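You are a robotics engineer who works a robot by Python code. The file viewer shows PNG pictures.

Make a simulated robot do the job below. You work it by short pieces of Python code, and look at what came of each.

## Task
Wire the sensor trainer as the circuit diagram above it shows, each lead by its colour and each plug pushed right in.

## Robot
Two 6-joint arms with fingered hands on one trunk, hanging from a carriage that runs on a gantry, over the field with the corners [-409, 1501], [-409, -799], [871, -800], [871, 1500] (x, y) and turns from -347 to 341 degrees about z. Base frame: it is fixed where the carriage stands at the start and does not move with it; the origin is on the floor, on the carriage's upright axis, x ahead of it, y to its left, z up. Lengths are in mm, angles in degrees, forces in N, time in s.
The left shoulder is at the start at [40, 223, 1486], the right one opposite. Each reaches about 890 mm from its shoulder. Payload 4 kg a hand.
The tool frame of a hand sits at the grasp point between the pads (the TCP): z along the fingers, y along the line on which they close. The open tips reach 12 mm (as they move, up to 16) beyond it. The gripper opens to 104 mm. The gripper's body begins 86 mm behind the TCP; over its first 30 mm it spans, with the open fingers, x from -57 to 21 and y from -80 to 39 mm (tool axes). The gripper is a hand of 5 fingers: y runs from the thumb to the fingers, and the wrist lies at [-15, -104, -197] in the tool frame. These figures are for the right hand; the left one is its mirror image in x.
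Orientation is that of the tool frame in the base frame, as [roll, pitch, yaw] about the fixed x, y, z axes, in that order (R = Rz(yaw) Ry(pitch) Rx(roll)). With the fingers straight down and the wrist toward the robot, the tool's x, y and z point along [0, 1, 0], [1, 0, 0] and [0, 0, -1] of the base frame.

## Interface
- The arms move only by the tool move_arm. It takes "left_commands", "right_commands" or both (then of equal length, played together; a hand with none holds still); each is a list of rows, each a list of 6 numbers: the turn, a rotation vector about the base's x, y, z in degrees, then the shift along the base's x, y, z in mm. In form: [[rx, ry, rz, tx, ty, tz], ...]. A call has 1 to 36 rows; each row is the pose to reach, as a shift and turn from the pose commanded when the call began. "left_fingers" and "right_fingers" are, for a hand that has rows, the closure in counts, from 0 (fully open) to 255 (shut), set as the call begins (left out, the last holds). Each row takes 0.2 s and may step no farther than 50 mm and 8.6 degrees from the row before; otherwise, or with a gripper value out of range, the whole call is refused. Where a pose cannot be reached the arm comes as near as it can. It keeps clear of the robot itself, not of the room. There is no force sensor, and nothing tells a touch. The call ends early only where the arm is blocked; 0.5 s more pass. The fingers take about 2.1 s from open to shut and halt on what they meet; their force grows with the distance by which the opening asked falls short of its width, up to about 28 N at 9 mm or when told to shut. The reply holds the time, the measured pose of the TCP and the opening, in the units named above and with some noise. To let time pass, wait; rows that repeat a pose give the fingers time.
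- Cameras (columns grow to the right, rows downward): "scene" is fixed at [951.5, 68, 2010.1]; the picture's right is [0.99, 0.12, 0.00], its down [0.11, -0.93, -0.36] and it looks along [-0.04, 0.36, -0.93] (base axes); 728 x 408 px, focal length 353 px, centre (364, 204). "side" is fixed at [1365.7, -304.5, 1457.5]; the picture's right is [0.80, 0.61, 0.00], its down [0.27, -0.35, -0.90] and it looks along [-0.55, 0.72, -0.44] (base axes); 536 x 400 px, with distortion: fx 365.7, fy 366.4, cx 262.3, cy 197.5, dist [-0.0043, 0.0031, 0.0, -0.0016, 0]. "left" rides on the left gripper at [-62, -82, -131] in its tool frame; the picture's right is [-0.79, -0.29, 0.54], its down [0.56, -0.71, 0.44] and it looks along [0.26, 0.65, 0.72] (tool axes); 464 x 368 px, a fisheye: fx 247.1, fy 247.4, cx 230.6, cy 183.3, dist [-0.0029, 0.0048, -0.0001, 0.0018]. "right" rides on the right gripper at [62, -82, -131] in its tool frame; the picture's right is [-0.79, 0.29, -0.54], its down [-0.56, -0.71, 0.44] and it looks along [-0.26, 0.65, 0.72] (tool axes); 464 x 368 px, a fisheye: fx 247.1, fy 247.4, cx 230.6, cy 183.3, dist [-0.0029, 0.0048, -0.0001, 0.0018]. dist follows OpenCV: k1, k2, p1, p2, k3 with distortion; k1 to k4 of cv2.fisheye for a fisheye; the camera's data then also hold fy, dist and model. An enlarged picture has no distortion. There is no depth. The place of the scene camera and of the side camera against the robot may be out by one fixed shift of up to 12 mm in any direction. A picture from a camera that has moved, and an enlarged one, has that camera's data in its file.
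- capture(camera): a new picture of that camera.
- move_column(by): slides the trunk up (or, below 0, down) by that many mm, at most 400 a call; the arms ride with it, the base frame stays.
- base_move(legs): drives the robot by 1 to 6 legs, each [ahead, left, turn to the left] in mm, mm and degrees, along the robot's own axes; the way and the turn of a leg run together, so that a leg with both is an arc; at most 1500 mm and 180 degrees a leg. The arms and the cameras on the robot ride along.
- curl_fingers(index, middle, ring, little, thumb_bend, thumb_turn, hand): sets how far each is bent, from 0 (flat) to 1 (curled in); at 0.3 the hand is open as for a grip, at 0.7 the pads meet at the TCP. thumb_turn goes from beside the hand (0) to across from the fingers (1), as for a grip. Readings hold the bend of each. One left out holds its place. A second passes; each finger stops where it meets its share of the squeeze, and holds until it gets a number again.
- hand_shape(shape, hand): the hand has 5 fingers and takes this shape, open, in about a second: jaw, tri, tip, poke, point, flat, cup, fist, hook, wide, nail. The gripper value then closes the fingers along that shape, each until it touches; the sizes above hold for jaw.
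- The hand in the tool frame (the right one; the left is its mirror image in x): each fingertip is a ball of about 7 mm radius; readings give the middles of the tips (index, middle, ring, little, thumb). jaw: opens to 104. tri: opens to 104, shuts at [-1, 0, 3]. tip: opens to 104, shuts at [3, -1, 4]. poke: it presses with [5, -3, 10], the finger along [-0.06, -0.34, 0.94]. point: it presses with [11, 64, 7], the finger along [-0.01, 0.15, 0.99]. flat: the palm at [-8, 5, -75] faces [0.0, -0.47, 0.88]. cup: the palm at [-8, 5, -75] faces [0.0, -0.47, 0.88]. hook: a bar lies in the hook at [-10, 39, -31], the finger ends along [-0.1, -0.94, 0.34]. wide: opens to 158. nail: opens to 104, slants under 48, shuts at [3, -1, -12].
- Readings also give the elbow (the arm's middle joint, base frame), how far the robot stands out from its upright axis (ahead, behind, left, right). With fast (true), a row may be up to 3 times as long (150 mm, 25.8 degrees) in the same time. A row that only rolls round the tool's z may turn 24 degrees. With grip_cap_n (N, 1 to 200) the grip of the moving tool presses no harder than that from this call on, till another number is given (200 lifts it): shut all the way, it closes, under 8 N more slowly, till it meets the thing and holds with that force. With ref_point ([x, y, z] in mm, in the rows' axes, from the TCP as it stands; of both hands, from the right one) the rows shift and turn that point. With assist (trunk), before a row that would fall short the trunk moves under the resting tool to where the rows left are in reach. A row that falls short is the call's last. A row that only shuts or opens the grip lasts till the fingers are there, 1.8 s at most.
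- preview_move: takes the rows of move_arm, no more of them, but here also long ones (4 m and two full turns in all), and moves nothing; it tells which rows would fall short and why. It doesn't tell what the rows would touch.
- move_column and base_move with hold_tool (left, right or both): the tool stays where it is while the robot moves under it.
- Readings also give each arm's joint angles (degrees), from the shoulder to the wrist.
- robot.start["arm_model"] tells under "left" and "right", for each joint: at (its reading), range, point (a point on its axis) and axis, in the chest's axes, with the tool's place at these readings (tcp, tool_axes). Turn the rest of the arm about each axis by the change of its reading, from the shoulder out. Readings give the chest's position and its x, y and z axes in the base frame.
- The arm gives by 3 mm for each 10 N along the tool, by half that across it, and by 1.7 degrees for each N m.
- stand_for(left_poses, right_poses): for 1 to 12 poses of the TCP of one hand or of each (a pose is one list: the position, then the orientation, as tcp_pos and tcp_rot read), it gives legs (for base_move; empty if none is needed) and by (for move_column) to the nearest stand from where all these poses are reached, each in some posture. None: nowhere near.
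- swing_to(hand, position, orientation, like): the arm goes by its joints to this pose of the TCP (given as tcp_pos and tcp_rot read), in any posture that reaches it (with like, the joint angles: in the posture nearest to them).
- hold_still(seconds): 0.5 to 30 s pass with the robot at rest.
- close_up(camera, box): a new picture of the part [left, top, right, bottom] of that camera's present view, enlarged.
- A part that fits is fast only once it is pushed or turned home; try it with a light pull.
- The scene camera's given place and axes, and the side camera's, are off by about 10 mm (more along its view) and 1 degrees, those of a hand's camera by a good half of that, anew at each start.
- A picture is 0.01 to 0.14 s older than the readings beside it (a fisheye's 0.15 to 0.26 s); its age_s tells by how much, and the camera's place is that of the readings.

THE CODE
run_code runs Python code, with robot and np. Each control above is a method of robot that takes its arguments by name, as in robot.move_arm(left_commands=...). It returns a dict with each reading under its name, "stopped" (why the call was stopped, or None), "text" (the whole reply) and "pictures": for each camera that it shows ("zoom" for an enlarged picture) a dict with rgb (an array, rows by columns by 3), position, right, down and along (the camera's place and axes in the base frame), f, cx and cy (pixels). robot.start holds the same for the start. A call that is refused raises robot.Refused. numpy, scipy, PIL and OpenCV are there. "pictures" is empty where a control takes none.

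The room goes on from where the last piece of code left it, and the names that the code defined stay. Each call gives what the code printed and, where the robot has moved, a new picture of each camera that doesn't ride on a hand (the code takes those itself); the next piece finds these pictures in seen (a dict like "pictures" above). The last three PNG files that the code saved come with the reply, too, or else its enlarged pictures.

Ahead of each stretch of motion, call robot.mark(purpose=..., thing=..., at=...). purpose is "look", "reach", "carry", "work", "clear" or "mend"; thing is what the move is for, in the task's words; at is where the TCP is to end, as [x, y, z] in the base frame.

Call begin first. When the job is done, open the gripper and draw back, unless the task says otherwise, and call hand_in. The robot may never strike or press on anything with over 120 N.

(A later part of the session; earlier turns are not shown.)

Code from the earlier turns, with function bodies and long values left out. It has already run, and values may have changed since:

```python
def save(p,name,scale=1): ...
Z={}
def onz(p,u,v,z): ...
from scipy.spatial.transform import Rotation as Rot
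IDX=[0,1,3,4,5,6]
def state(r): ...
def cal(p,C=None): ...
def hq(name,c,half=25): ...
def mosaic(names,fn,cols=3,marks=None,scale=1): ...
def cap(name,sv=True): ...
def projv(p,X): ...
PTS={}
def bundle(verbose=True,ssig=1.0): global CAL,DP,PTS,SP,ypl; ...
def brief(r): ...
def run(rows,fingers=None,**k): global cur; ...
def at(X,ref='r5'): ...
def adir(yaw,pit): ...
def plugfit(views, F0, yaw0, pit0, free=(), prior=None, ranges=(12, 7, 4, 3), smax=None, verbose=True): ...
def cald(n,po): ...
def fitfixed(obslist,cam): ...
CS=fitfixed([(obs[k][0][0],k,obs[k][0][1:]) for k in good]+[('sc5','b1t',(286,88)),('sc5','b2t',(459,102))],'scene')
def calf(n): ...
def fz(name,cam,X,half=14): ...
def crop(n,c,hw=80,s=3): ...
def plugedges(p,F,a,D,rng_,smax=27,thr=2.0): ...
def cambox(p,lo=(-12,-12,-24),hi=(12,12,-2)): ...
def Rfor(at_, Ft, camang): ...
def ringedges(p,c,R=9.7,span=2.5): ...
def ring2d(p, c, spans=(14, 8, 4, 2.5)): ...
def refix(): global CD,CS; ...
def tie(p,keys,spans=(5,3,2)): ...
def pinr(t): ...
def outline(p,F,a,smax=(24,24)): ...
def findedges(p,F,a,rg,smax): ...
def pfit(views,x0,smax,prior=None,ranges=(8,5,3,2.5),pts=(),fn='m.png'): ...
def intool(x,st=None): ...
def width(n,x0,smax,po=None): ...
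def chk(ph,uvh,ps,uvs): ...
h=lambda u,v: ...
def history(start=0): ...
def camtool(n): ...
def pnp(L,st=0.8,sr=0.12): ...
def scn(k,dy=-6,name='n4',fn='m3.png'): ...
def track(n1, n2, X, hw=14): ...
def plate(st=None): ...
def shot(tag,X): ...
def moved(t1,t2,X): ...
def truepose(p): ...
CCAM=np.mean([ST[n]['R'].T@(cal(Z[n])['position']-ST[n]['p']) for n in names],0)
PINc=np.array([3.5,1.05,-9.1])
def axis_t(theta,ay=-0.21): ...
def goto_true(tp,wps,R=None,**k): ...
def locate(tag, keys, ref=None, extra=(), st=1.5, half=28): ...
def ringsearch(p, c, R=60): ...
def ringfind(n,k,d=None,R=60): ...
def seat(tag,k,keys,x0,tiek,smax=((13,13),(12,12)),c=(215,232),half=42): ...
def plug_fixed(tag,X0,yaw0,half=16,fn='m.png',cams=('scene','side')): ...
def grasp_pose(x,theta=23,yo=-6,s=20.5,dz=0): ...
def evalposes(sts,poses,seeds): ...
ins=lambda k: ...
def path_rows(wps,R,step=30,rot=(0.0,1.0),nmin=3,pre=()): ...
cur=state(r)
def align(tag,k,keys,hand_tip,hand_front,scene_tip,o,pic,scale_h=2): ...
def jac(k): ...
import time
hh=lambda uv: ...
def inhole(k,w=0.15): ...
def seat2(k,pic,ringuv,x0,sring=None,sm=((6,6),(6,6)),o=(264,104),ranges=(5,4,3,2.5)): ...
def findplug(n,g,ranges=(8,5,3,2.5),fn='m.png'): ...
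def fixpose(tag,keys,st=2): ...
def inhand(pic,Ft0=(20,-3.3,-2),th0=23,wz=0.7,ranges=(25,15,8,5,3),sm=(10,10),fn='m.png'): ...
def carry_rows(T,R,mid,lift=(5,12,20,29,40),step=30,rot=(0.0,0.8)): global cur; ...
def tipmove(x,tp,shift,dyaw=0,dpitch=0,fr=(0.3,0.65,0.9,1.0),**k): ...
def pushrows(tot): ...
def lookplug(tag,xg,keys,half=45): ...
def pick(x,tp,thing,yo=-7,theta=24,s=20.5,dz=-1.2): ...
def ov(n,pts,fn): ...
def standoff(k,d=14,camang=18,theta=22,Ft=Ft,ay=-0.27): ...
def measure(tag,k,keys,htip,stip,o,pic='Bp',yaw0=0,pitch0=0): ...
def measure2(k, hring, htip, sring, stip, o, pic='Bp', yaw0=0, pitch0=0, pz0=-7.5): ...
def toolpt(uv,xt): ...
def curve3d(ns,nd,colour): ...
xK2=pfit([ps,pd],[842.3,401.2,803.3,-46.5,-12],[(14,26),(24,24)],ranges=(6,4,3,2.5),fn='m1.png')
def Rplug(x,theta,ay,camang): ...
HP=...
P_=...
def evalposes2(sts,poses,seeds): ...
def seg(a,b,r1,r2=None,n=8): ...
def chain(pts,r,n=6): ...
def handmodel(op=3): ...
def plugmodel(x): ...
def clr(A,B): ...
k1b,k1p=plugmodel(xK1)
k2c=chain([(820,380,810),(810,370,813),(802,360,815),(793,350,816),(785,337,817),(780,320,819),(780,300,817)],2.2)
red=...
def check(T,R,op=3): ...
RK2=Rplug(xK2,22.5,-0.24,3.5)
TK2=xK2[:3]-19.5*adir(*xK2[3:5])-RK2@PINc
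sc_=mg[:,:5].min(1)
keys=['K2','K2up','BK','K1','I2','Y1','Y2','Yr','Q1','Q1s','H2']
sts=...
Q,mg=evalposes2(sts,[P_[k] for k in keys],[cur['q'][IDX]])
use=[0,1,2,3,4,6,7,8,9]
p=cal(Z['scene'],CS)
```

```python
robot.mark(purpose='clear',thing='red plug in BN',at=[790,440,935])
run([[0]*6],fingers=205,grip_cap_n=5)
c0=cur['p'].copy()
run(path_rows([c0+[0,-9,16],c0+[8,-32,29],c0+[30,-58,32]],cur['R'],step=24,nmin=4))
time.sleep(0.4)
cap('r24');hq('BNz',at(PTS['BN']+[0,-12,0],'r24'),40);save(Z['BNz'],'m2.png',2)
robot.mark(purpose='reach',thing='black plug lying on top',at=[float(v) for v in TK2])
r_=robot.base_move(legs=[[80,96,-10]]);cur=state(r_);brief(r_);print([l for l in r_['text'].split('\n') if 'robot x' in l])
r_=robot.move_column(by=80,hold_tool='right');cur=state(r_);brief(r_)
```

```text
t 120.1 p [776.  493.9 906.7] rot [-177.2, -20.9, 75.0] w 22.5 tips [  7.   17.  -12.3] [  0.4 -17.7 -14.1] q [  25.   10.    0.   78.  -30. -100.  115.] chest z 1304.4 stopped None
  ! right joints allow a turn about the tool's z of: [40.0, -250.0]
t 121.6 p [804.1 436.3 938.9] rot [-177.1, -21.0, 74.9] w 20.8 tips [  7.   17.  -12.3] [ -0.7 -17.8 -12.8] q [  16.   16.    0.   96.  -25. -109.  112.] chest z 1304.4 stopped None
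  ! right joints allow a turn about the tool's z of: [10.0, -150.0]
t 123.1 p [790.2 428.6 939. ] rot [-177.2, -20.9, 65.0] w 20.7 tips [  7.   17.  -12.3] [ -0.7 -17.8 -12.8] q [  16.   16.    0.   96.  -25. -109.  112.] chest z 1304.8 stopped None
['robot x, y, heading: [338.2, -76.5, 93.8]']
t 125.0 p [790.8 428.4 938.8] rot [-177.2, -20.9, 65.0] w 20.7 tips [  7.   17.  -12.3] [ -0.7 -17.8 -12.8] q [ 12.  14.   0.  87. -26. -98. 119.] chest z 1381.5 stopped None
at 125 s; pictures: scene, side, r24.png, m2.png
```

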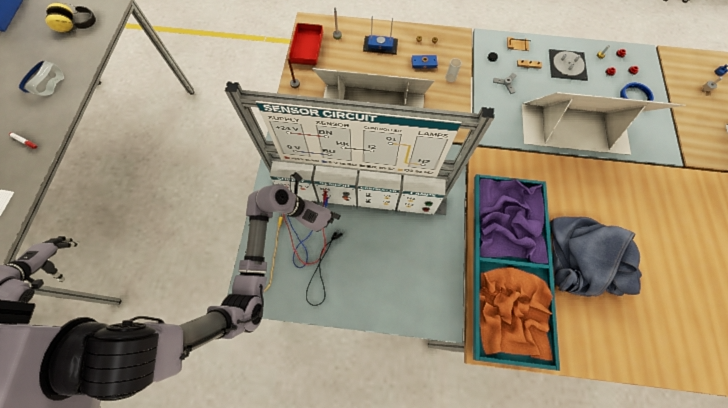

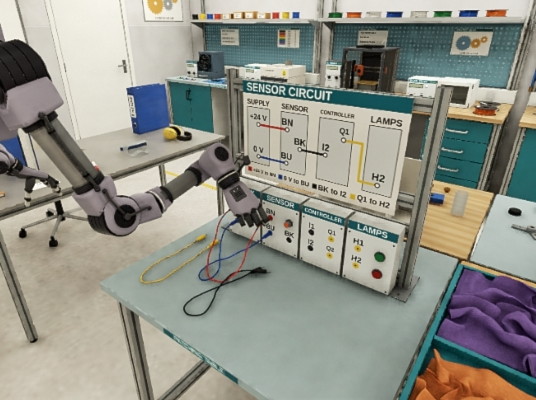

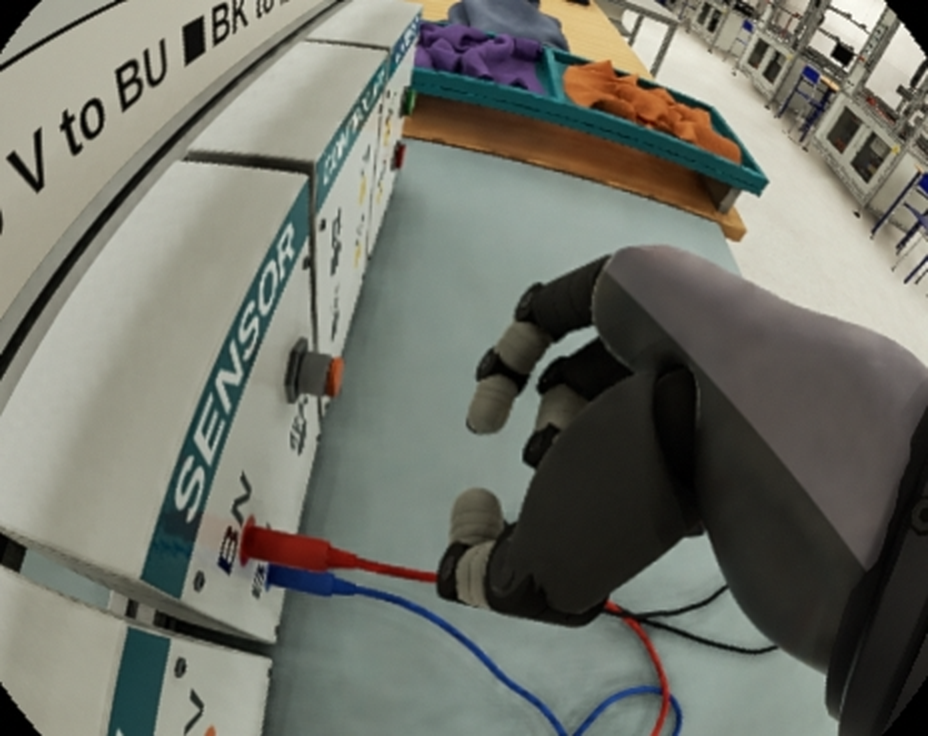

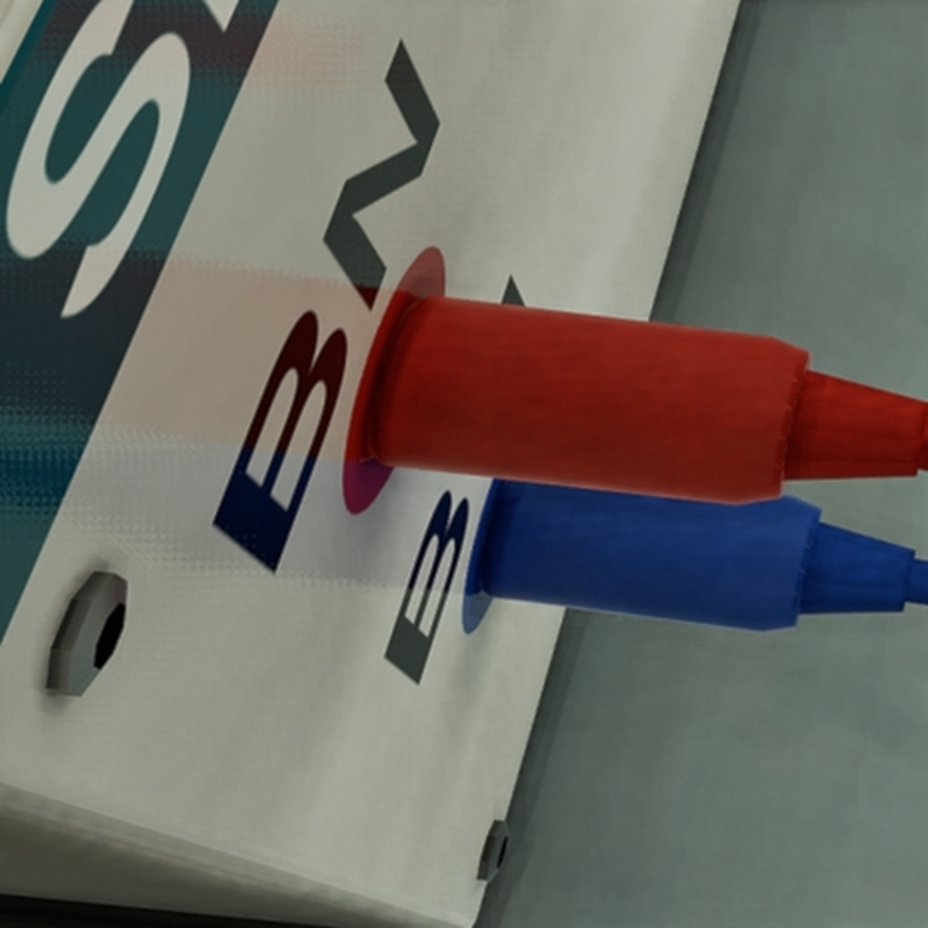

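```python
cap('e_r');nm=fixpose('e_',['BK','I1','I2','5'],st=4);tp=truepose(cald('e_BK','e_'));print('true',tp['p'],'reading',cur['p'],Rot.from_matrix(tp['R']@cur['R'].T).as_rotvec(degrees=True))
fz('k2s','scene',np.array([832,388,805.]),14);fz('k2d','side',np.array([832,388,805.]),18)
ps=calf('k2s');pd=calf('k2d');ps['skip']=();pd['skip']=()
xK2=pfit([ps,pd],xK2,[(14,26),(24,24)],ranges=(8,6,4,3,2.5),fn='m1.png')
RK2=Rplug(xK2,22.5,-0.24,3.5);TK2=xK2[:3]-19.5*adir(*xK2[3:5])-RK2@PINc
off=cur['p']-tp['p'];Th=TK2+[6,2,26]
rows=path_rows([np.array(w)+off for w in ([835,412,925],[848,398,875],Th)],RK2@tp['R'].T@cur['R'],step=26,rot=(0,0.8))
for w in rows:
    Tw=tp['p']+w[3:];Rw=Rot.from_rotvec(w[:3],degrees=True).as_matrix()@tp['R'];H=np.vstack([np.c_[Tw+v[:,:3]@Rw.T,v[:,3]] for v in handmodel(3).values()])
    print(Tw.round(),round(clr(H,red),1),'cam',(Tw+Rw@CCAM).round(),'wrist',(Tw+Rw@[-15,-104,-197]).round())
print(robot.preview_move(right_commands=rows)['text'][:300])
```

```text
ring e_BK BK [16.4, -3.5] scale -0.026 med 0.24 72 q 40.0
 ring e_I1 I1 [16.1, -1.5] scale -0.02 med 0.26 72 q 40.0
 ring e_I2 I2 [14.8, -2.8] scale -0.02 med 0.24 72 q 40.0
 ring e_5 5 [23.4, -19.8] scale -0.091 med 0.15 30 q 16.0
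pnp [-1.62, 0.34, -1.56] [-0.03, -0.03, -0.02] res [0.2, -1.6, 0.0, 0.7, -0.3, 0.5, 0.1, 0.3, -0.4, 0.1, -0.4, -0.3, -0.2, -0.2]
true [790.83 430.1  937.57] reading [790.8 428.4 938.8] [-0.07 -0.01 -0.09]
F [842.76, 401.26, 803.37] yaw/pitch [-46.1, -12.9] tip [852.56, 410.69, 800.26] [(57, 47, 0.31), (64, 54, 0.36)]
[799. 427. 937.] 36.4 cam [ 745.  471. 1090.] wrist [ 681.  394. 1124.]
[811. 423. 936.] 38.5 cam [ 765.  470. 1091.] wrist [ 698.  397. 1127.]
[823. 418. 932.] 42.4 cam [ 789.  468. 1089.] wrist [ 718.  401. 1129.]
[833. 413. 927.] 45.3 cam [ 812.  466. 1085.] wrist [ 738.  404. 1129.]
[839. 408. 918.] 44.8 cam [ 833.  462. 1077.] wrist [ 756.  407. 1125.]
[845. 403. 902.] 41.1 cam [ 852.  457. 1061.] wrist [ 774.  409. 1114.]
[848. 399. 883.] 40.2 cam [ 868.  452. 1042.] wrist [ 789.  410. 1099.]
[848. 397. 868.] 40.5 cam [ 879.  448. 1025.] wrist [ 800.  412. 1085.]
[845. 395. 854.] 32.5 cam [ 884.  444. 1010.] wrist [ 806.  412. 1073.]
[840. 394. 842.] 22.2 cam [882. 442. 997.] wrist [ 804.  412. 1061.]
[835. 393. 832.] 13.4 cam [877. 441. 988.] wrist [ 799.  411. 1052.]
[831. 393. 825.] 7.3 cam [873. 441. 981.] wrist [ 795.  411. 1045.]
every row is in reach
right fingertips at the last pose, as now bent (base frame): [[845.0, 374.0, 833.0], [824.0, 374.0, 872.0], [809.0, 368.0, 881.0], [794.0, 362.0, 886.0], [825.0, 401.0, 845.0]]
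at 125 s; pictures: scene, side, e_r.png, m1.png
```

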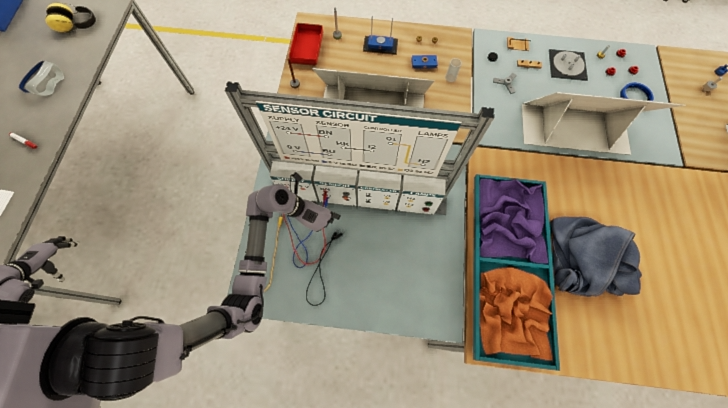

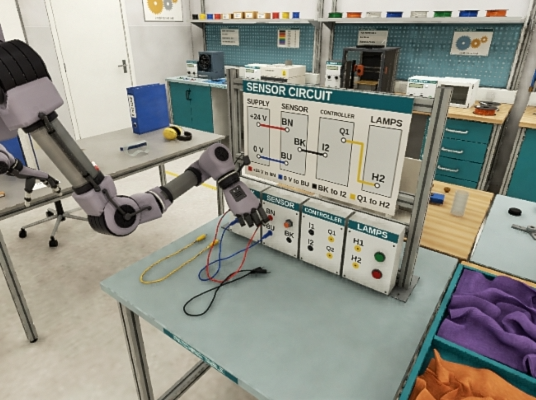

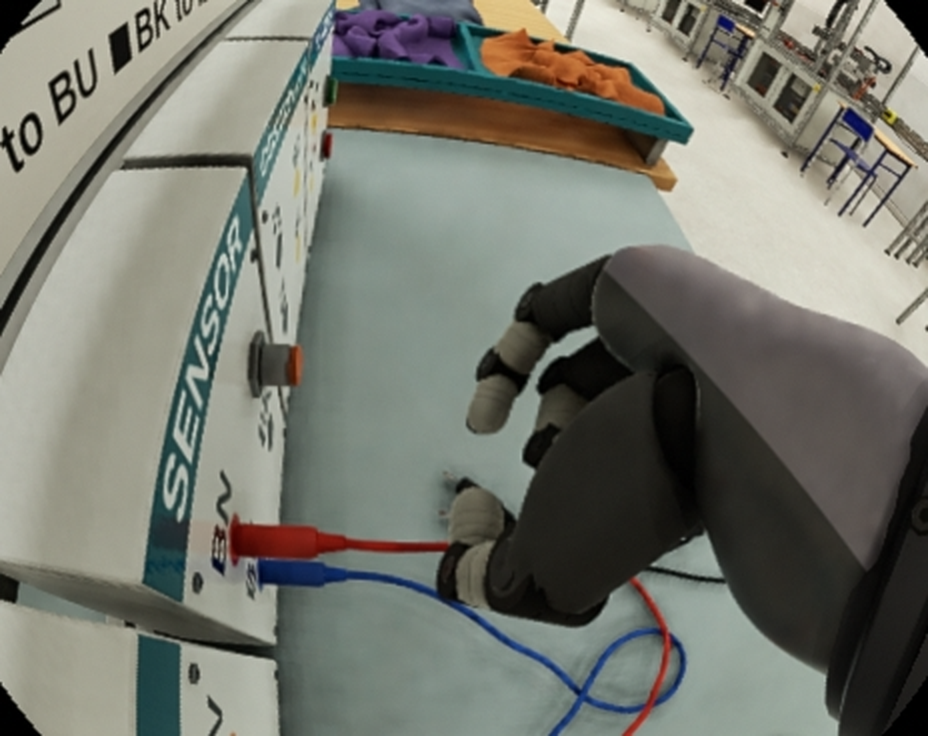

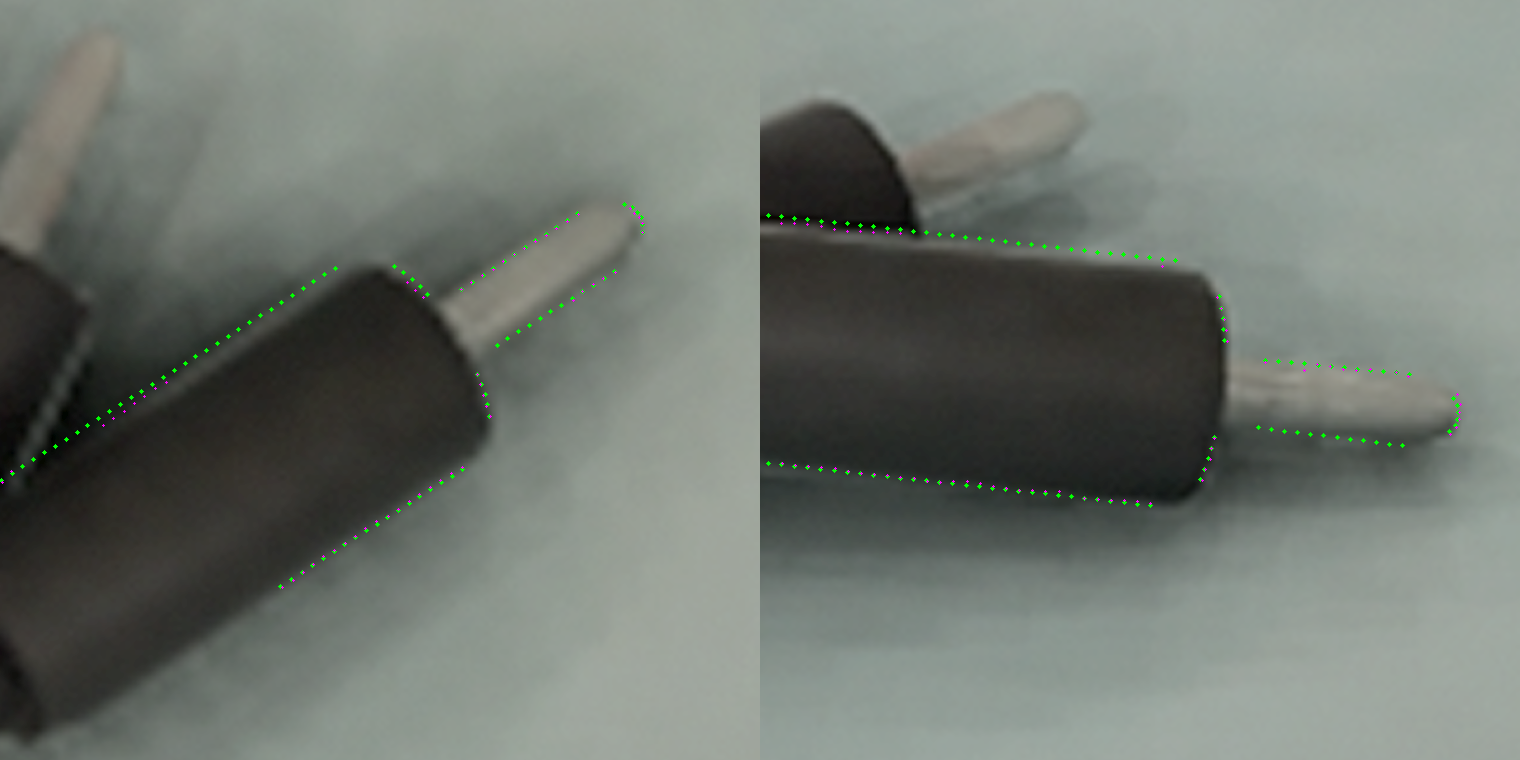

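```python
rows=path_rows([np.array(w)+off for w in ([822,413,918],[838,399,872],Th)],RK2@tp['R'].T@cur['R'],step=26,rot=(0,0.85))
run(rows)
time.sleep(0.4)
cap('f_r');hq('f_p',at(xK2[:3]-8*adir(*xK2[3:5]),'f_r'),45)
nm=fixpose('f_',['BK','I2','Q2','I1'],st=3);p=cald('f_p','f_');p['skip']=(1,)
x=pfit([p],xK2,[(16,16)],prior=lambda x:[(x[2]-xK2[2])/0.05,(x[4]-xK2[4])/0.3],ranges=(20,12,8,4,3));tp=truepose(p);print('true',tp['p'],'reading',cur['p'],'scene fit',xK2)
```

```text
t 127.9 p [831.2 389.5 827.3] rot [-159.8, -2.9, 22.8] w 20.7 tips [  7.   17.  -12.3] [ -0.7 -17.8 -12.8] q [ 18.  24.   0.  65.  13. -98. 151.] chest z 1381.5 stopped None
  ! right joints allow a turn about the tool's z of: [30.0, -140.0]
 ring f_BK BK [33.5, -13.4] scale -0.032 med 0.56 44 q 28.0
numpy/_core/fromnumeric.py:3860: RuntimeWarning: Mean of empty slice.
  return _methods._mean(a, axis=axis, dtype=dtype,
numpy/_core/_methods.py:144: RuntimeWarning: invalid value encountered in scalar divide
  ret = ret.dtype.type(ret / rcount)
 ring f_I2 I2 [54.0, -44.0] scale 0.0 med nan 0 q 6.0
 ring f_Q2 Q2 [-60.0, 38.0] scale 0.0 med nan 0 q 1.0
 ring f_I1 I1 [-60.0, 58.0] scale 0.0 med nan 0 q 0.0
pnp [-0.39, 1.16, 2.65] [-2.32, -0.7, 2.02] res [16.3, -13.5, -35.5, 46.6, 19.0, -28.0, 1.2, -2.6, -0.1, 0.4, 0.9, -19.3, -5.9, 16.9]
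F [842.2, 401.15, 803.37] yaw/pitch [-36.7, -12.9] tip [850.32, 412.06, 800.25] [(25, 18, 0.77)]
true [827.3  396.46 822.87] reading [831.2 389.5 827.3] scene fit [842.76 401.26 803.37 -46.13 -12.85]
at 128 s; pictures: scene, side, f_r.png, m.png
```

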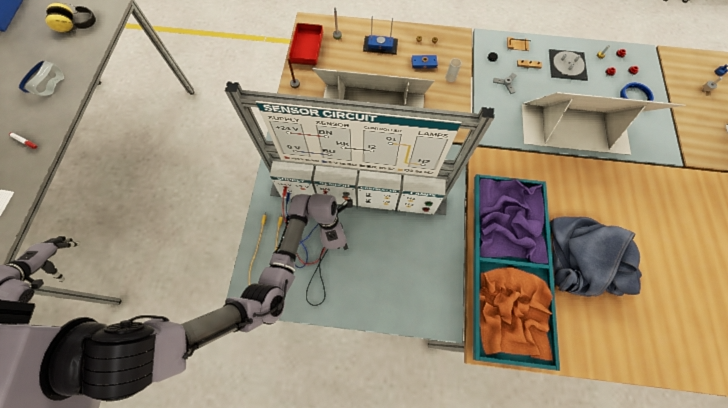

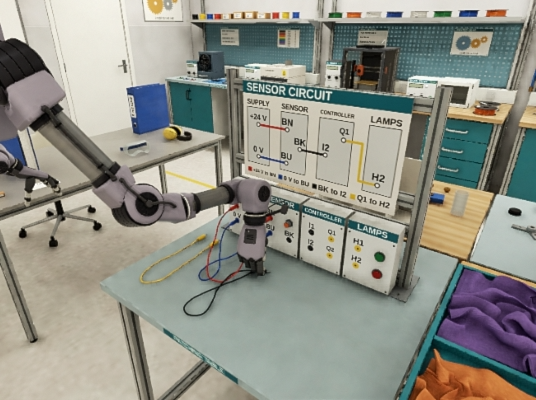

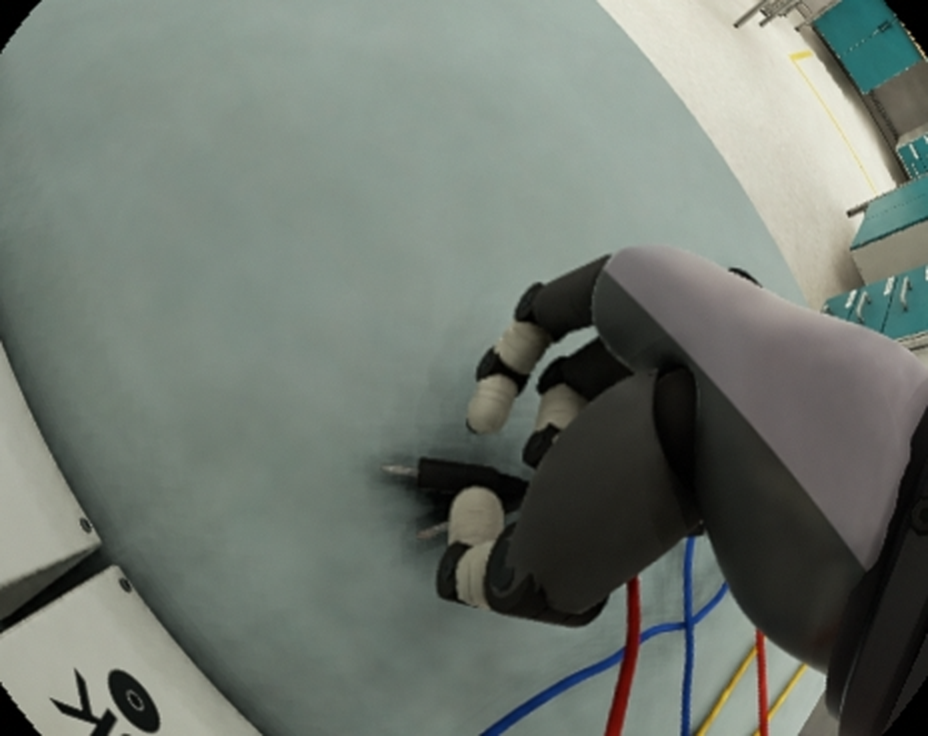

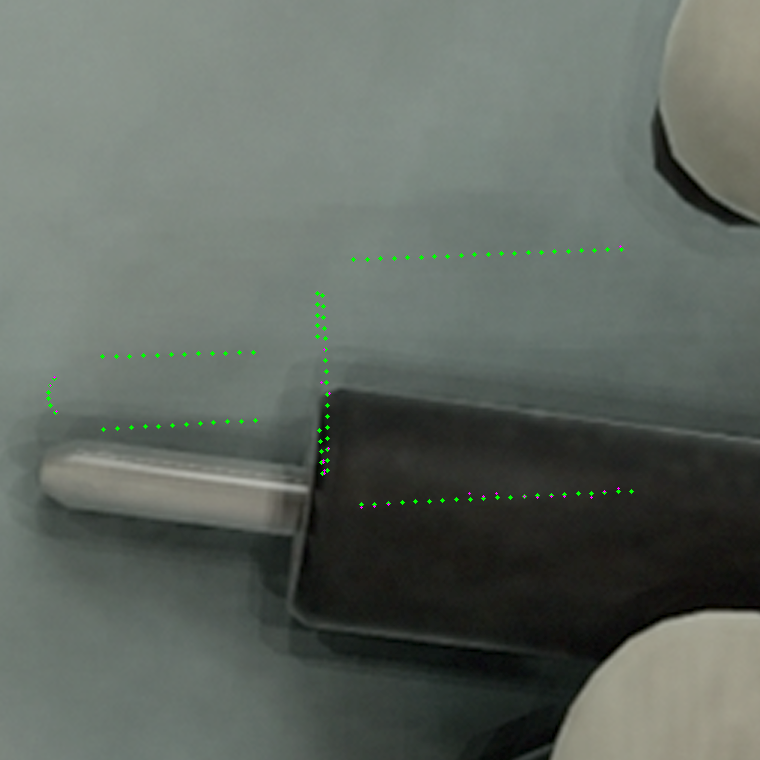

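```python
p=cal(Z['f_p']);p['skip']=(1,)
x=pfit([p],xK2,[(16,10)],prior=lambda x:[(x[2]-xK2[2])/0.05,(x[4]-xK2[4])/0.3],ranges=(35,25,15,8,4,3),fn='m1.png')
uvF=projv(p,x[:3]);uvT=projv(p,x[:3]+13.95*adir(*x[3:5]))
L=[('f_BK',PTS['BK'],ringfind('f_BK','BK'),1.5),('f_p',xK2[:3],uvF,1.0)]
DP['f_']=pnp(L,st=3);p=cald('f_p','f_');p['skip']=(1,)
x=pfit([p],xK2,[(16,10)],prior=lambda x:[(x[2]-xK2[2])/0.05,(x[4]-xK2[4])/0.3],ranges=(8,4,3));tp=truepose(p);print('true',tp['p'],'reading',cur['p'],'scene fit',xK2)
print('to go',TK2-tp['p'],Rot.from_matrix(RK2@tp['R'].T).as_rotvec(degrees=True))
mosaic(['f_BK'],'m2.png',cols=1,marks={'f_BK':[projv(cald('f_BK','f_'),PTS['BK'])]})
```

```text
F [841.4, 398.08, 803.36] yaw/pitch [-45.4, -13.0] tip [851.08, 407.62, 800.23] [(59, 46, 0.46)]
 ring f_BK BK [33.5, -13.4] scale -0.032 med 0.56 44 q 28.0
pnp [-3.08, 0.68, -0.95] [-0.0, -0.02, -0.0] res [0.0, 0.0, -0.1, -0.0, -1.0, 0.2, -0.3, -0.0, -0.2, -0.0]
F [842.73, 401.28, 803.36] yaw/pitch [-45.3, -13.0] tip [852.4, 410.84, 800.23] [(59, 41, 0.41)]
true [832.83 392.89 826.22] reading [831.2 389.5 827.3] scene fit [842.76 401.26 803.37 -46.13 -12.85]
to go [ -8.21  -2.21 -26.87] [-0.06  0.01 -0.18]
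at 128 s; pictures: m1.png, m.png, m2.png
```

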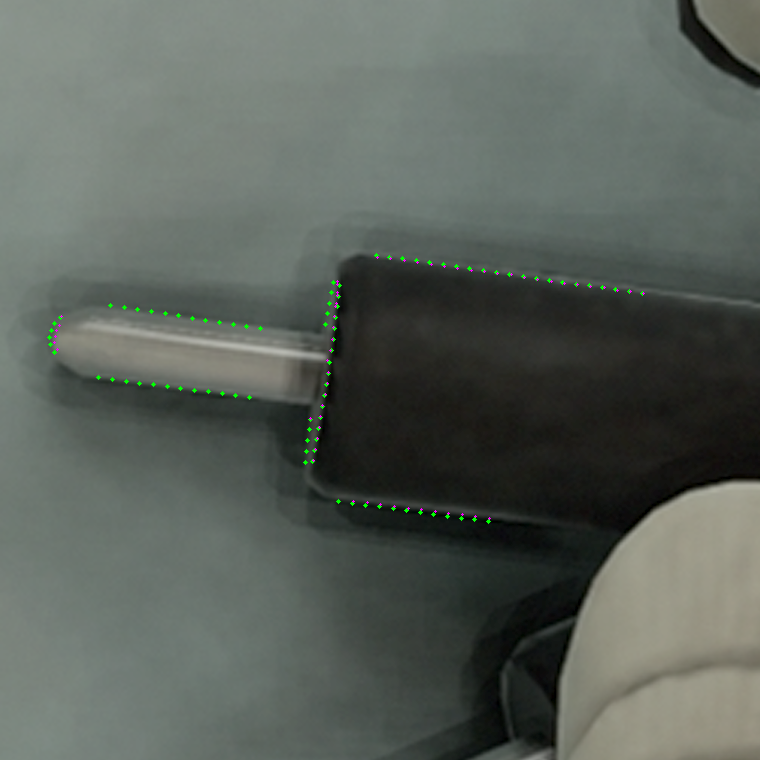

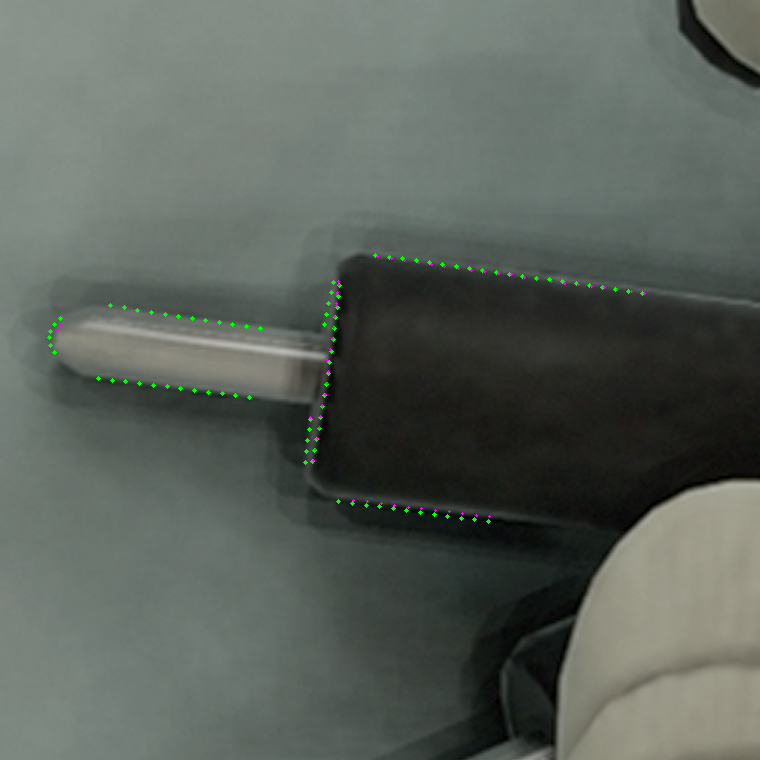

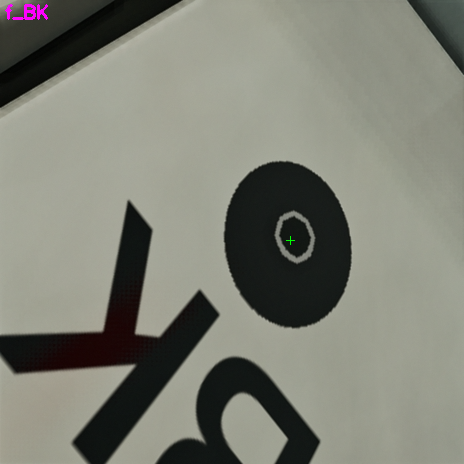

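```python
goto_true(tp,[TK2+[3,-2,13],TK2+[0,0,0.5]],RK2,step=9,rot_end=0.5)
time.sleep(0.4)
hq('Yp',(225,232),46);save(Z['Yp'],'m2.png',2)
fz('kd','side',np.array([820,375,815.]),30);save(Z['kd'],'m1.png',2)
```

```text
t 129.3 p [824.5 389.6 803. ] rot [-159.9, -2.9, 22.4] w 20.9 tips [  6.5  16.2 -12.6] [ -0.7 -17.8 -12.8] q [ 18.  22.   0.  60.  11. -94. 151.] chest z 1381.6 stopped None
  ! right joints allow a turn about the tool's z of: [30.0, -130.0]
at 130 s; pictures: scene, side, m2.png, m1.png
```

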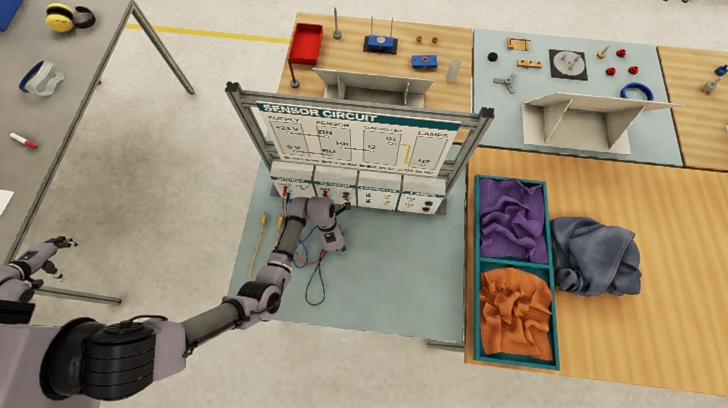

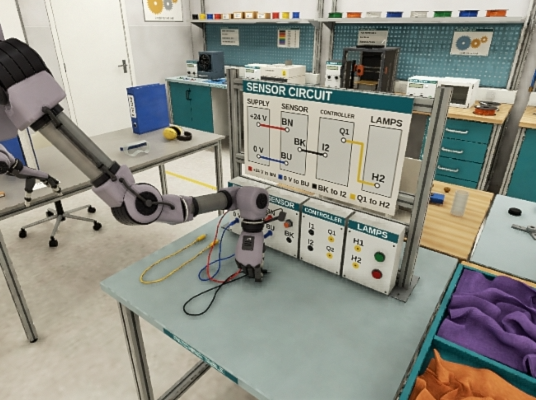

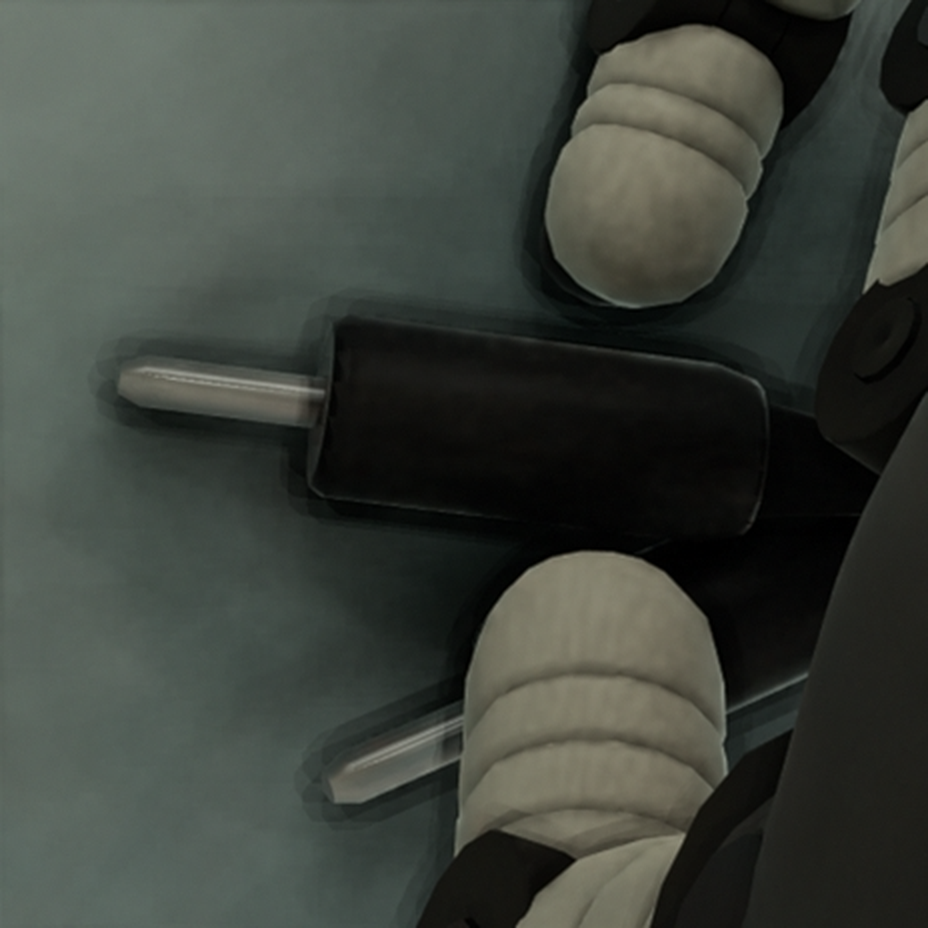

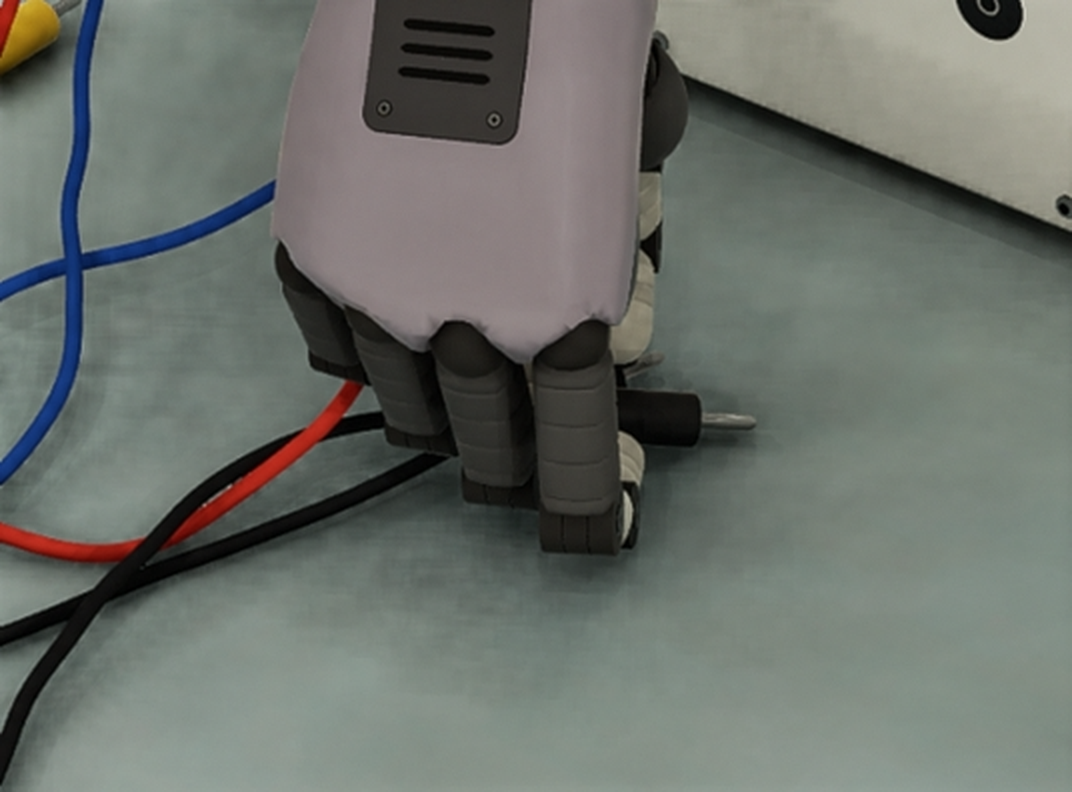

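```python
fz('k2d','side',np.array([838,395,805.]),18);pd=calf('k2d');pd['skip']=()
ph=cald('Yp','f_');ph['skip']=(1,)
x1=pfit([pd],[842.8,401.3,803.4,-46,-7],[(10,10)],prior=lambda x:[(x[0]-842.8)/1.0,(x[1]-401.3)/1.0,(x[3]+47)/1.0],ranges=(8,5,3,2.5),fn='m1.png')
x=pfit([ph],x1,[(20,12)],prior=lambda x:[(x[2]-x1[2])/0.3],ranges=(25,15,8,4,3),fn='m.png');tp=truepose(ph);print(tp['p']);intool(x,tp)
Ft_,a_=inhand('Yp',(19,-3,-1),17,wz=5,fn='m3.png')
```

```text
F [843.15, 401.56, 803.14] yaw/pitch [-47.0, -10.1] tip [853.2, 410.93, 800.69] [(25, 23, 0.15)]
F [844.38, 400.66, 802.79] yaw/pitch [-44.8, -16.0] tip [853.82, 410.18, 798.93] [(54, 22, 1.03)]
[826.6  391.12 802.77]
in tool F [20.05, -1.58, 1.65] axis [0.87, -0.242, 0.429] theta 26.3 pinch [3.5, 3.01, -6.51]
F [842.88, 397.09, 800.08] yaw/pitch [-44.6, -9.9] tip [852.52, 406.88, 797.69] [(51, 51, 0.12)]
in tool F [19.49, -0.16, 4.45] axis [0.897, -0.289, 0.335] theta 20.5 pinch [3.5, 4.99, -1.53]
at 130 s; pictures: m1.png, m.png, m3.png
```

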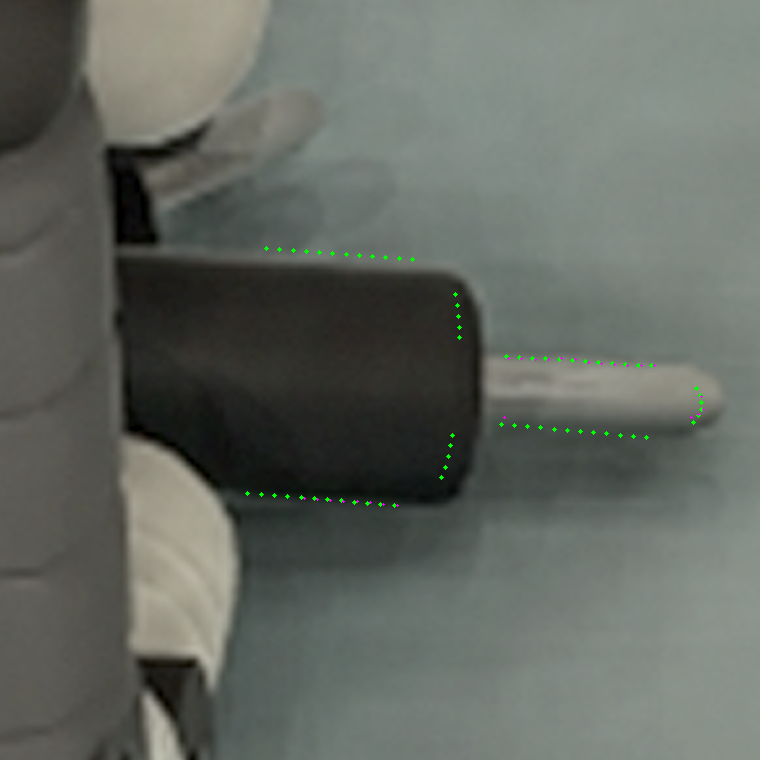

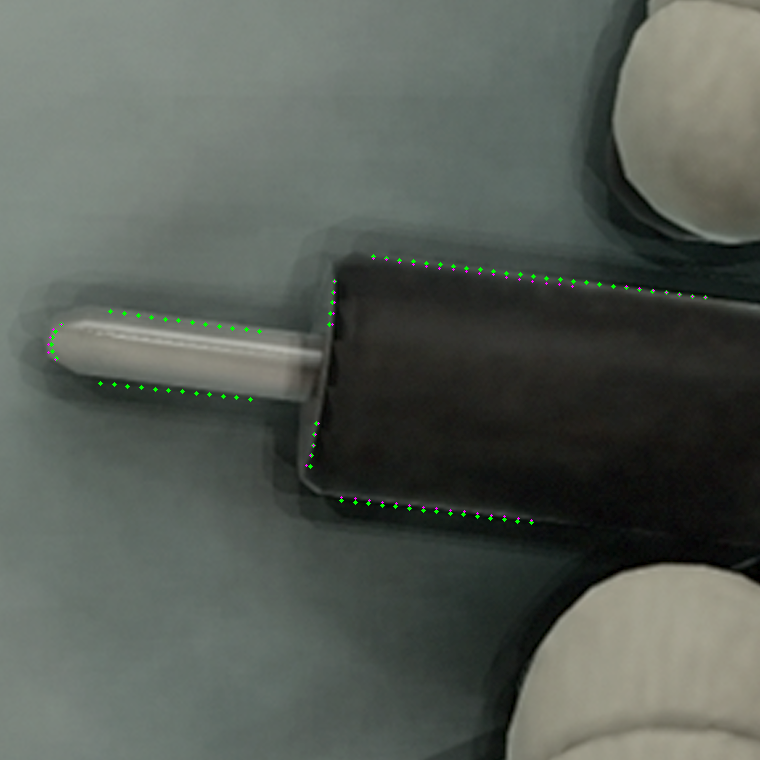

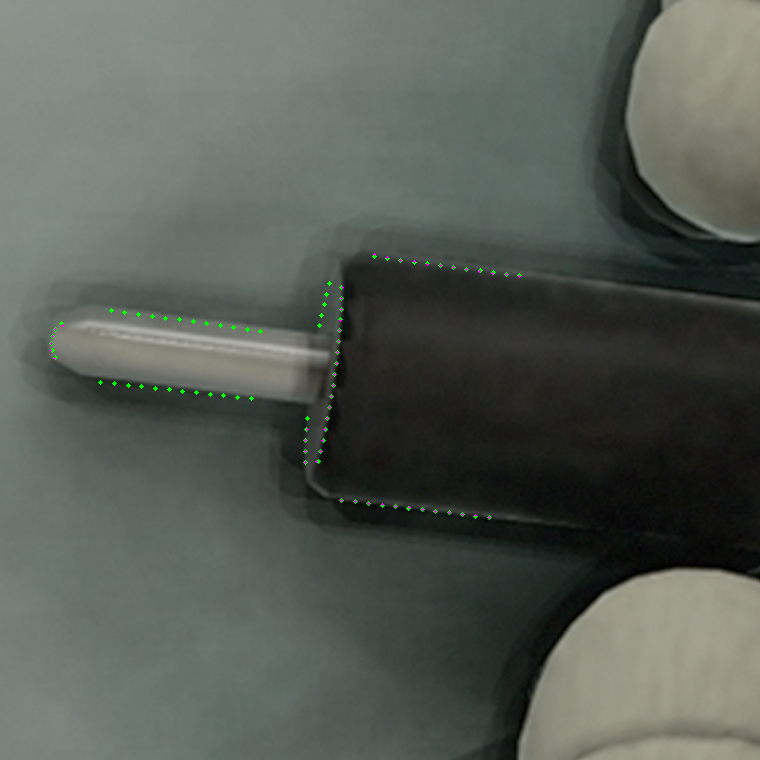

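```python
XP=plate();shot('t0',XP)
run([[0,0,0,0,0,-1.6],[0,0,0,0,0,-3.2]],fingers=215)
time.sleep(0.4)
shot('t1',XP);print('moved',moved('t0','t1',XP))
hq('Yp',(225,232),46);save(Z['Yp'],'m2.png',2)
Ft_,a_=inhand('Yp',(19.5,-2,1),19,wz=5,fn='m3.png')
fz('kd','side',np.array([830,390,808.]),20);save(Z['kd'],'m1.png',2)
```

```text
t 130.4 p [824.9 389.2 801.1] rot [-160.4, -3.2, 22.4] w 16.1 tips [  7.   12.3 -13.9] [  0.9 -12.9 -14. ] q [ 19.  22.   0.  59.  10. -94. 151.] chest z 1381.9 stopped None
  ! right joints allow a turn about the tool's z of: [30.0, -130.0]
moved [-0.09  0.45 -0.98]
F [840.75, 399.27, 799.4] yaw/pitch [-45.9, -7.7] tip [850.67, 408.9, 797.53] [(56, 52, 0.23)]
in tool F [18.51, -1.72, 3.84] axis [0.911, -0.284, 0.297] theta 18.1 pinch [3.5, 2.96, -1.05]
at 131 s; pictures: scene, side, m2.png, m3.png, m1.png
```

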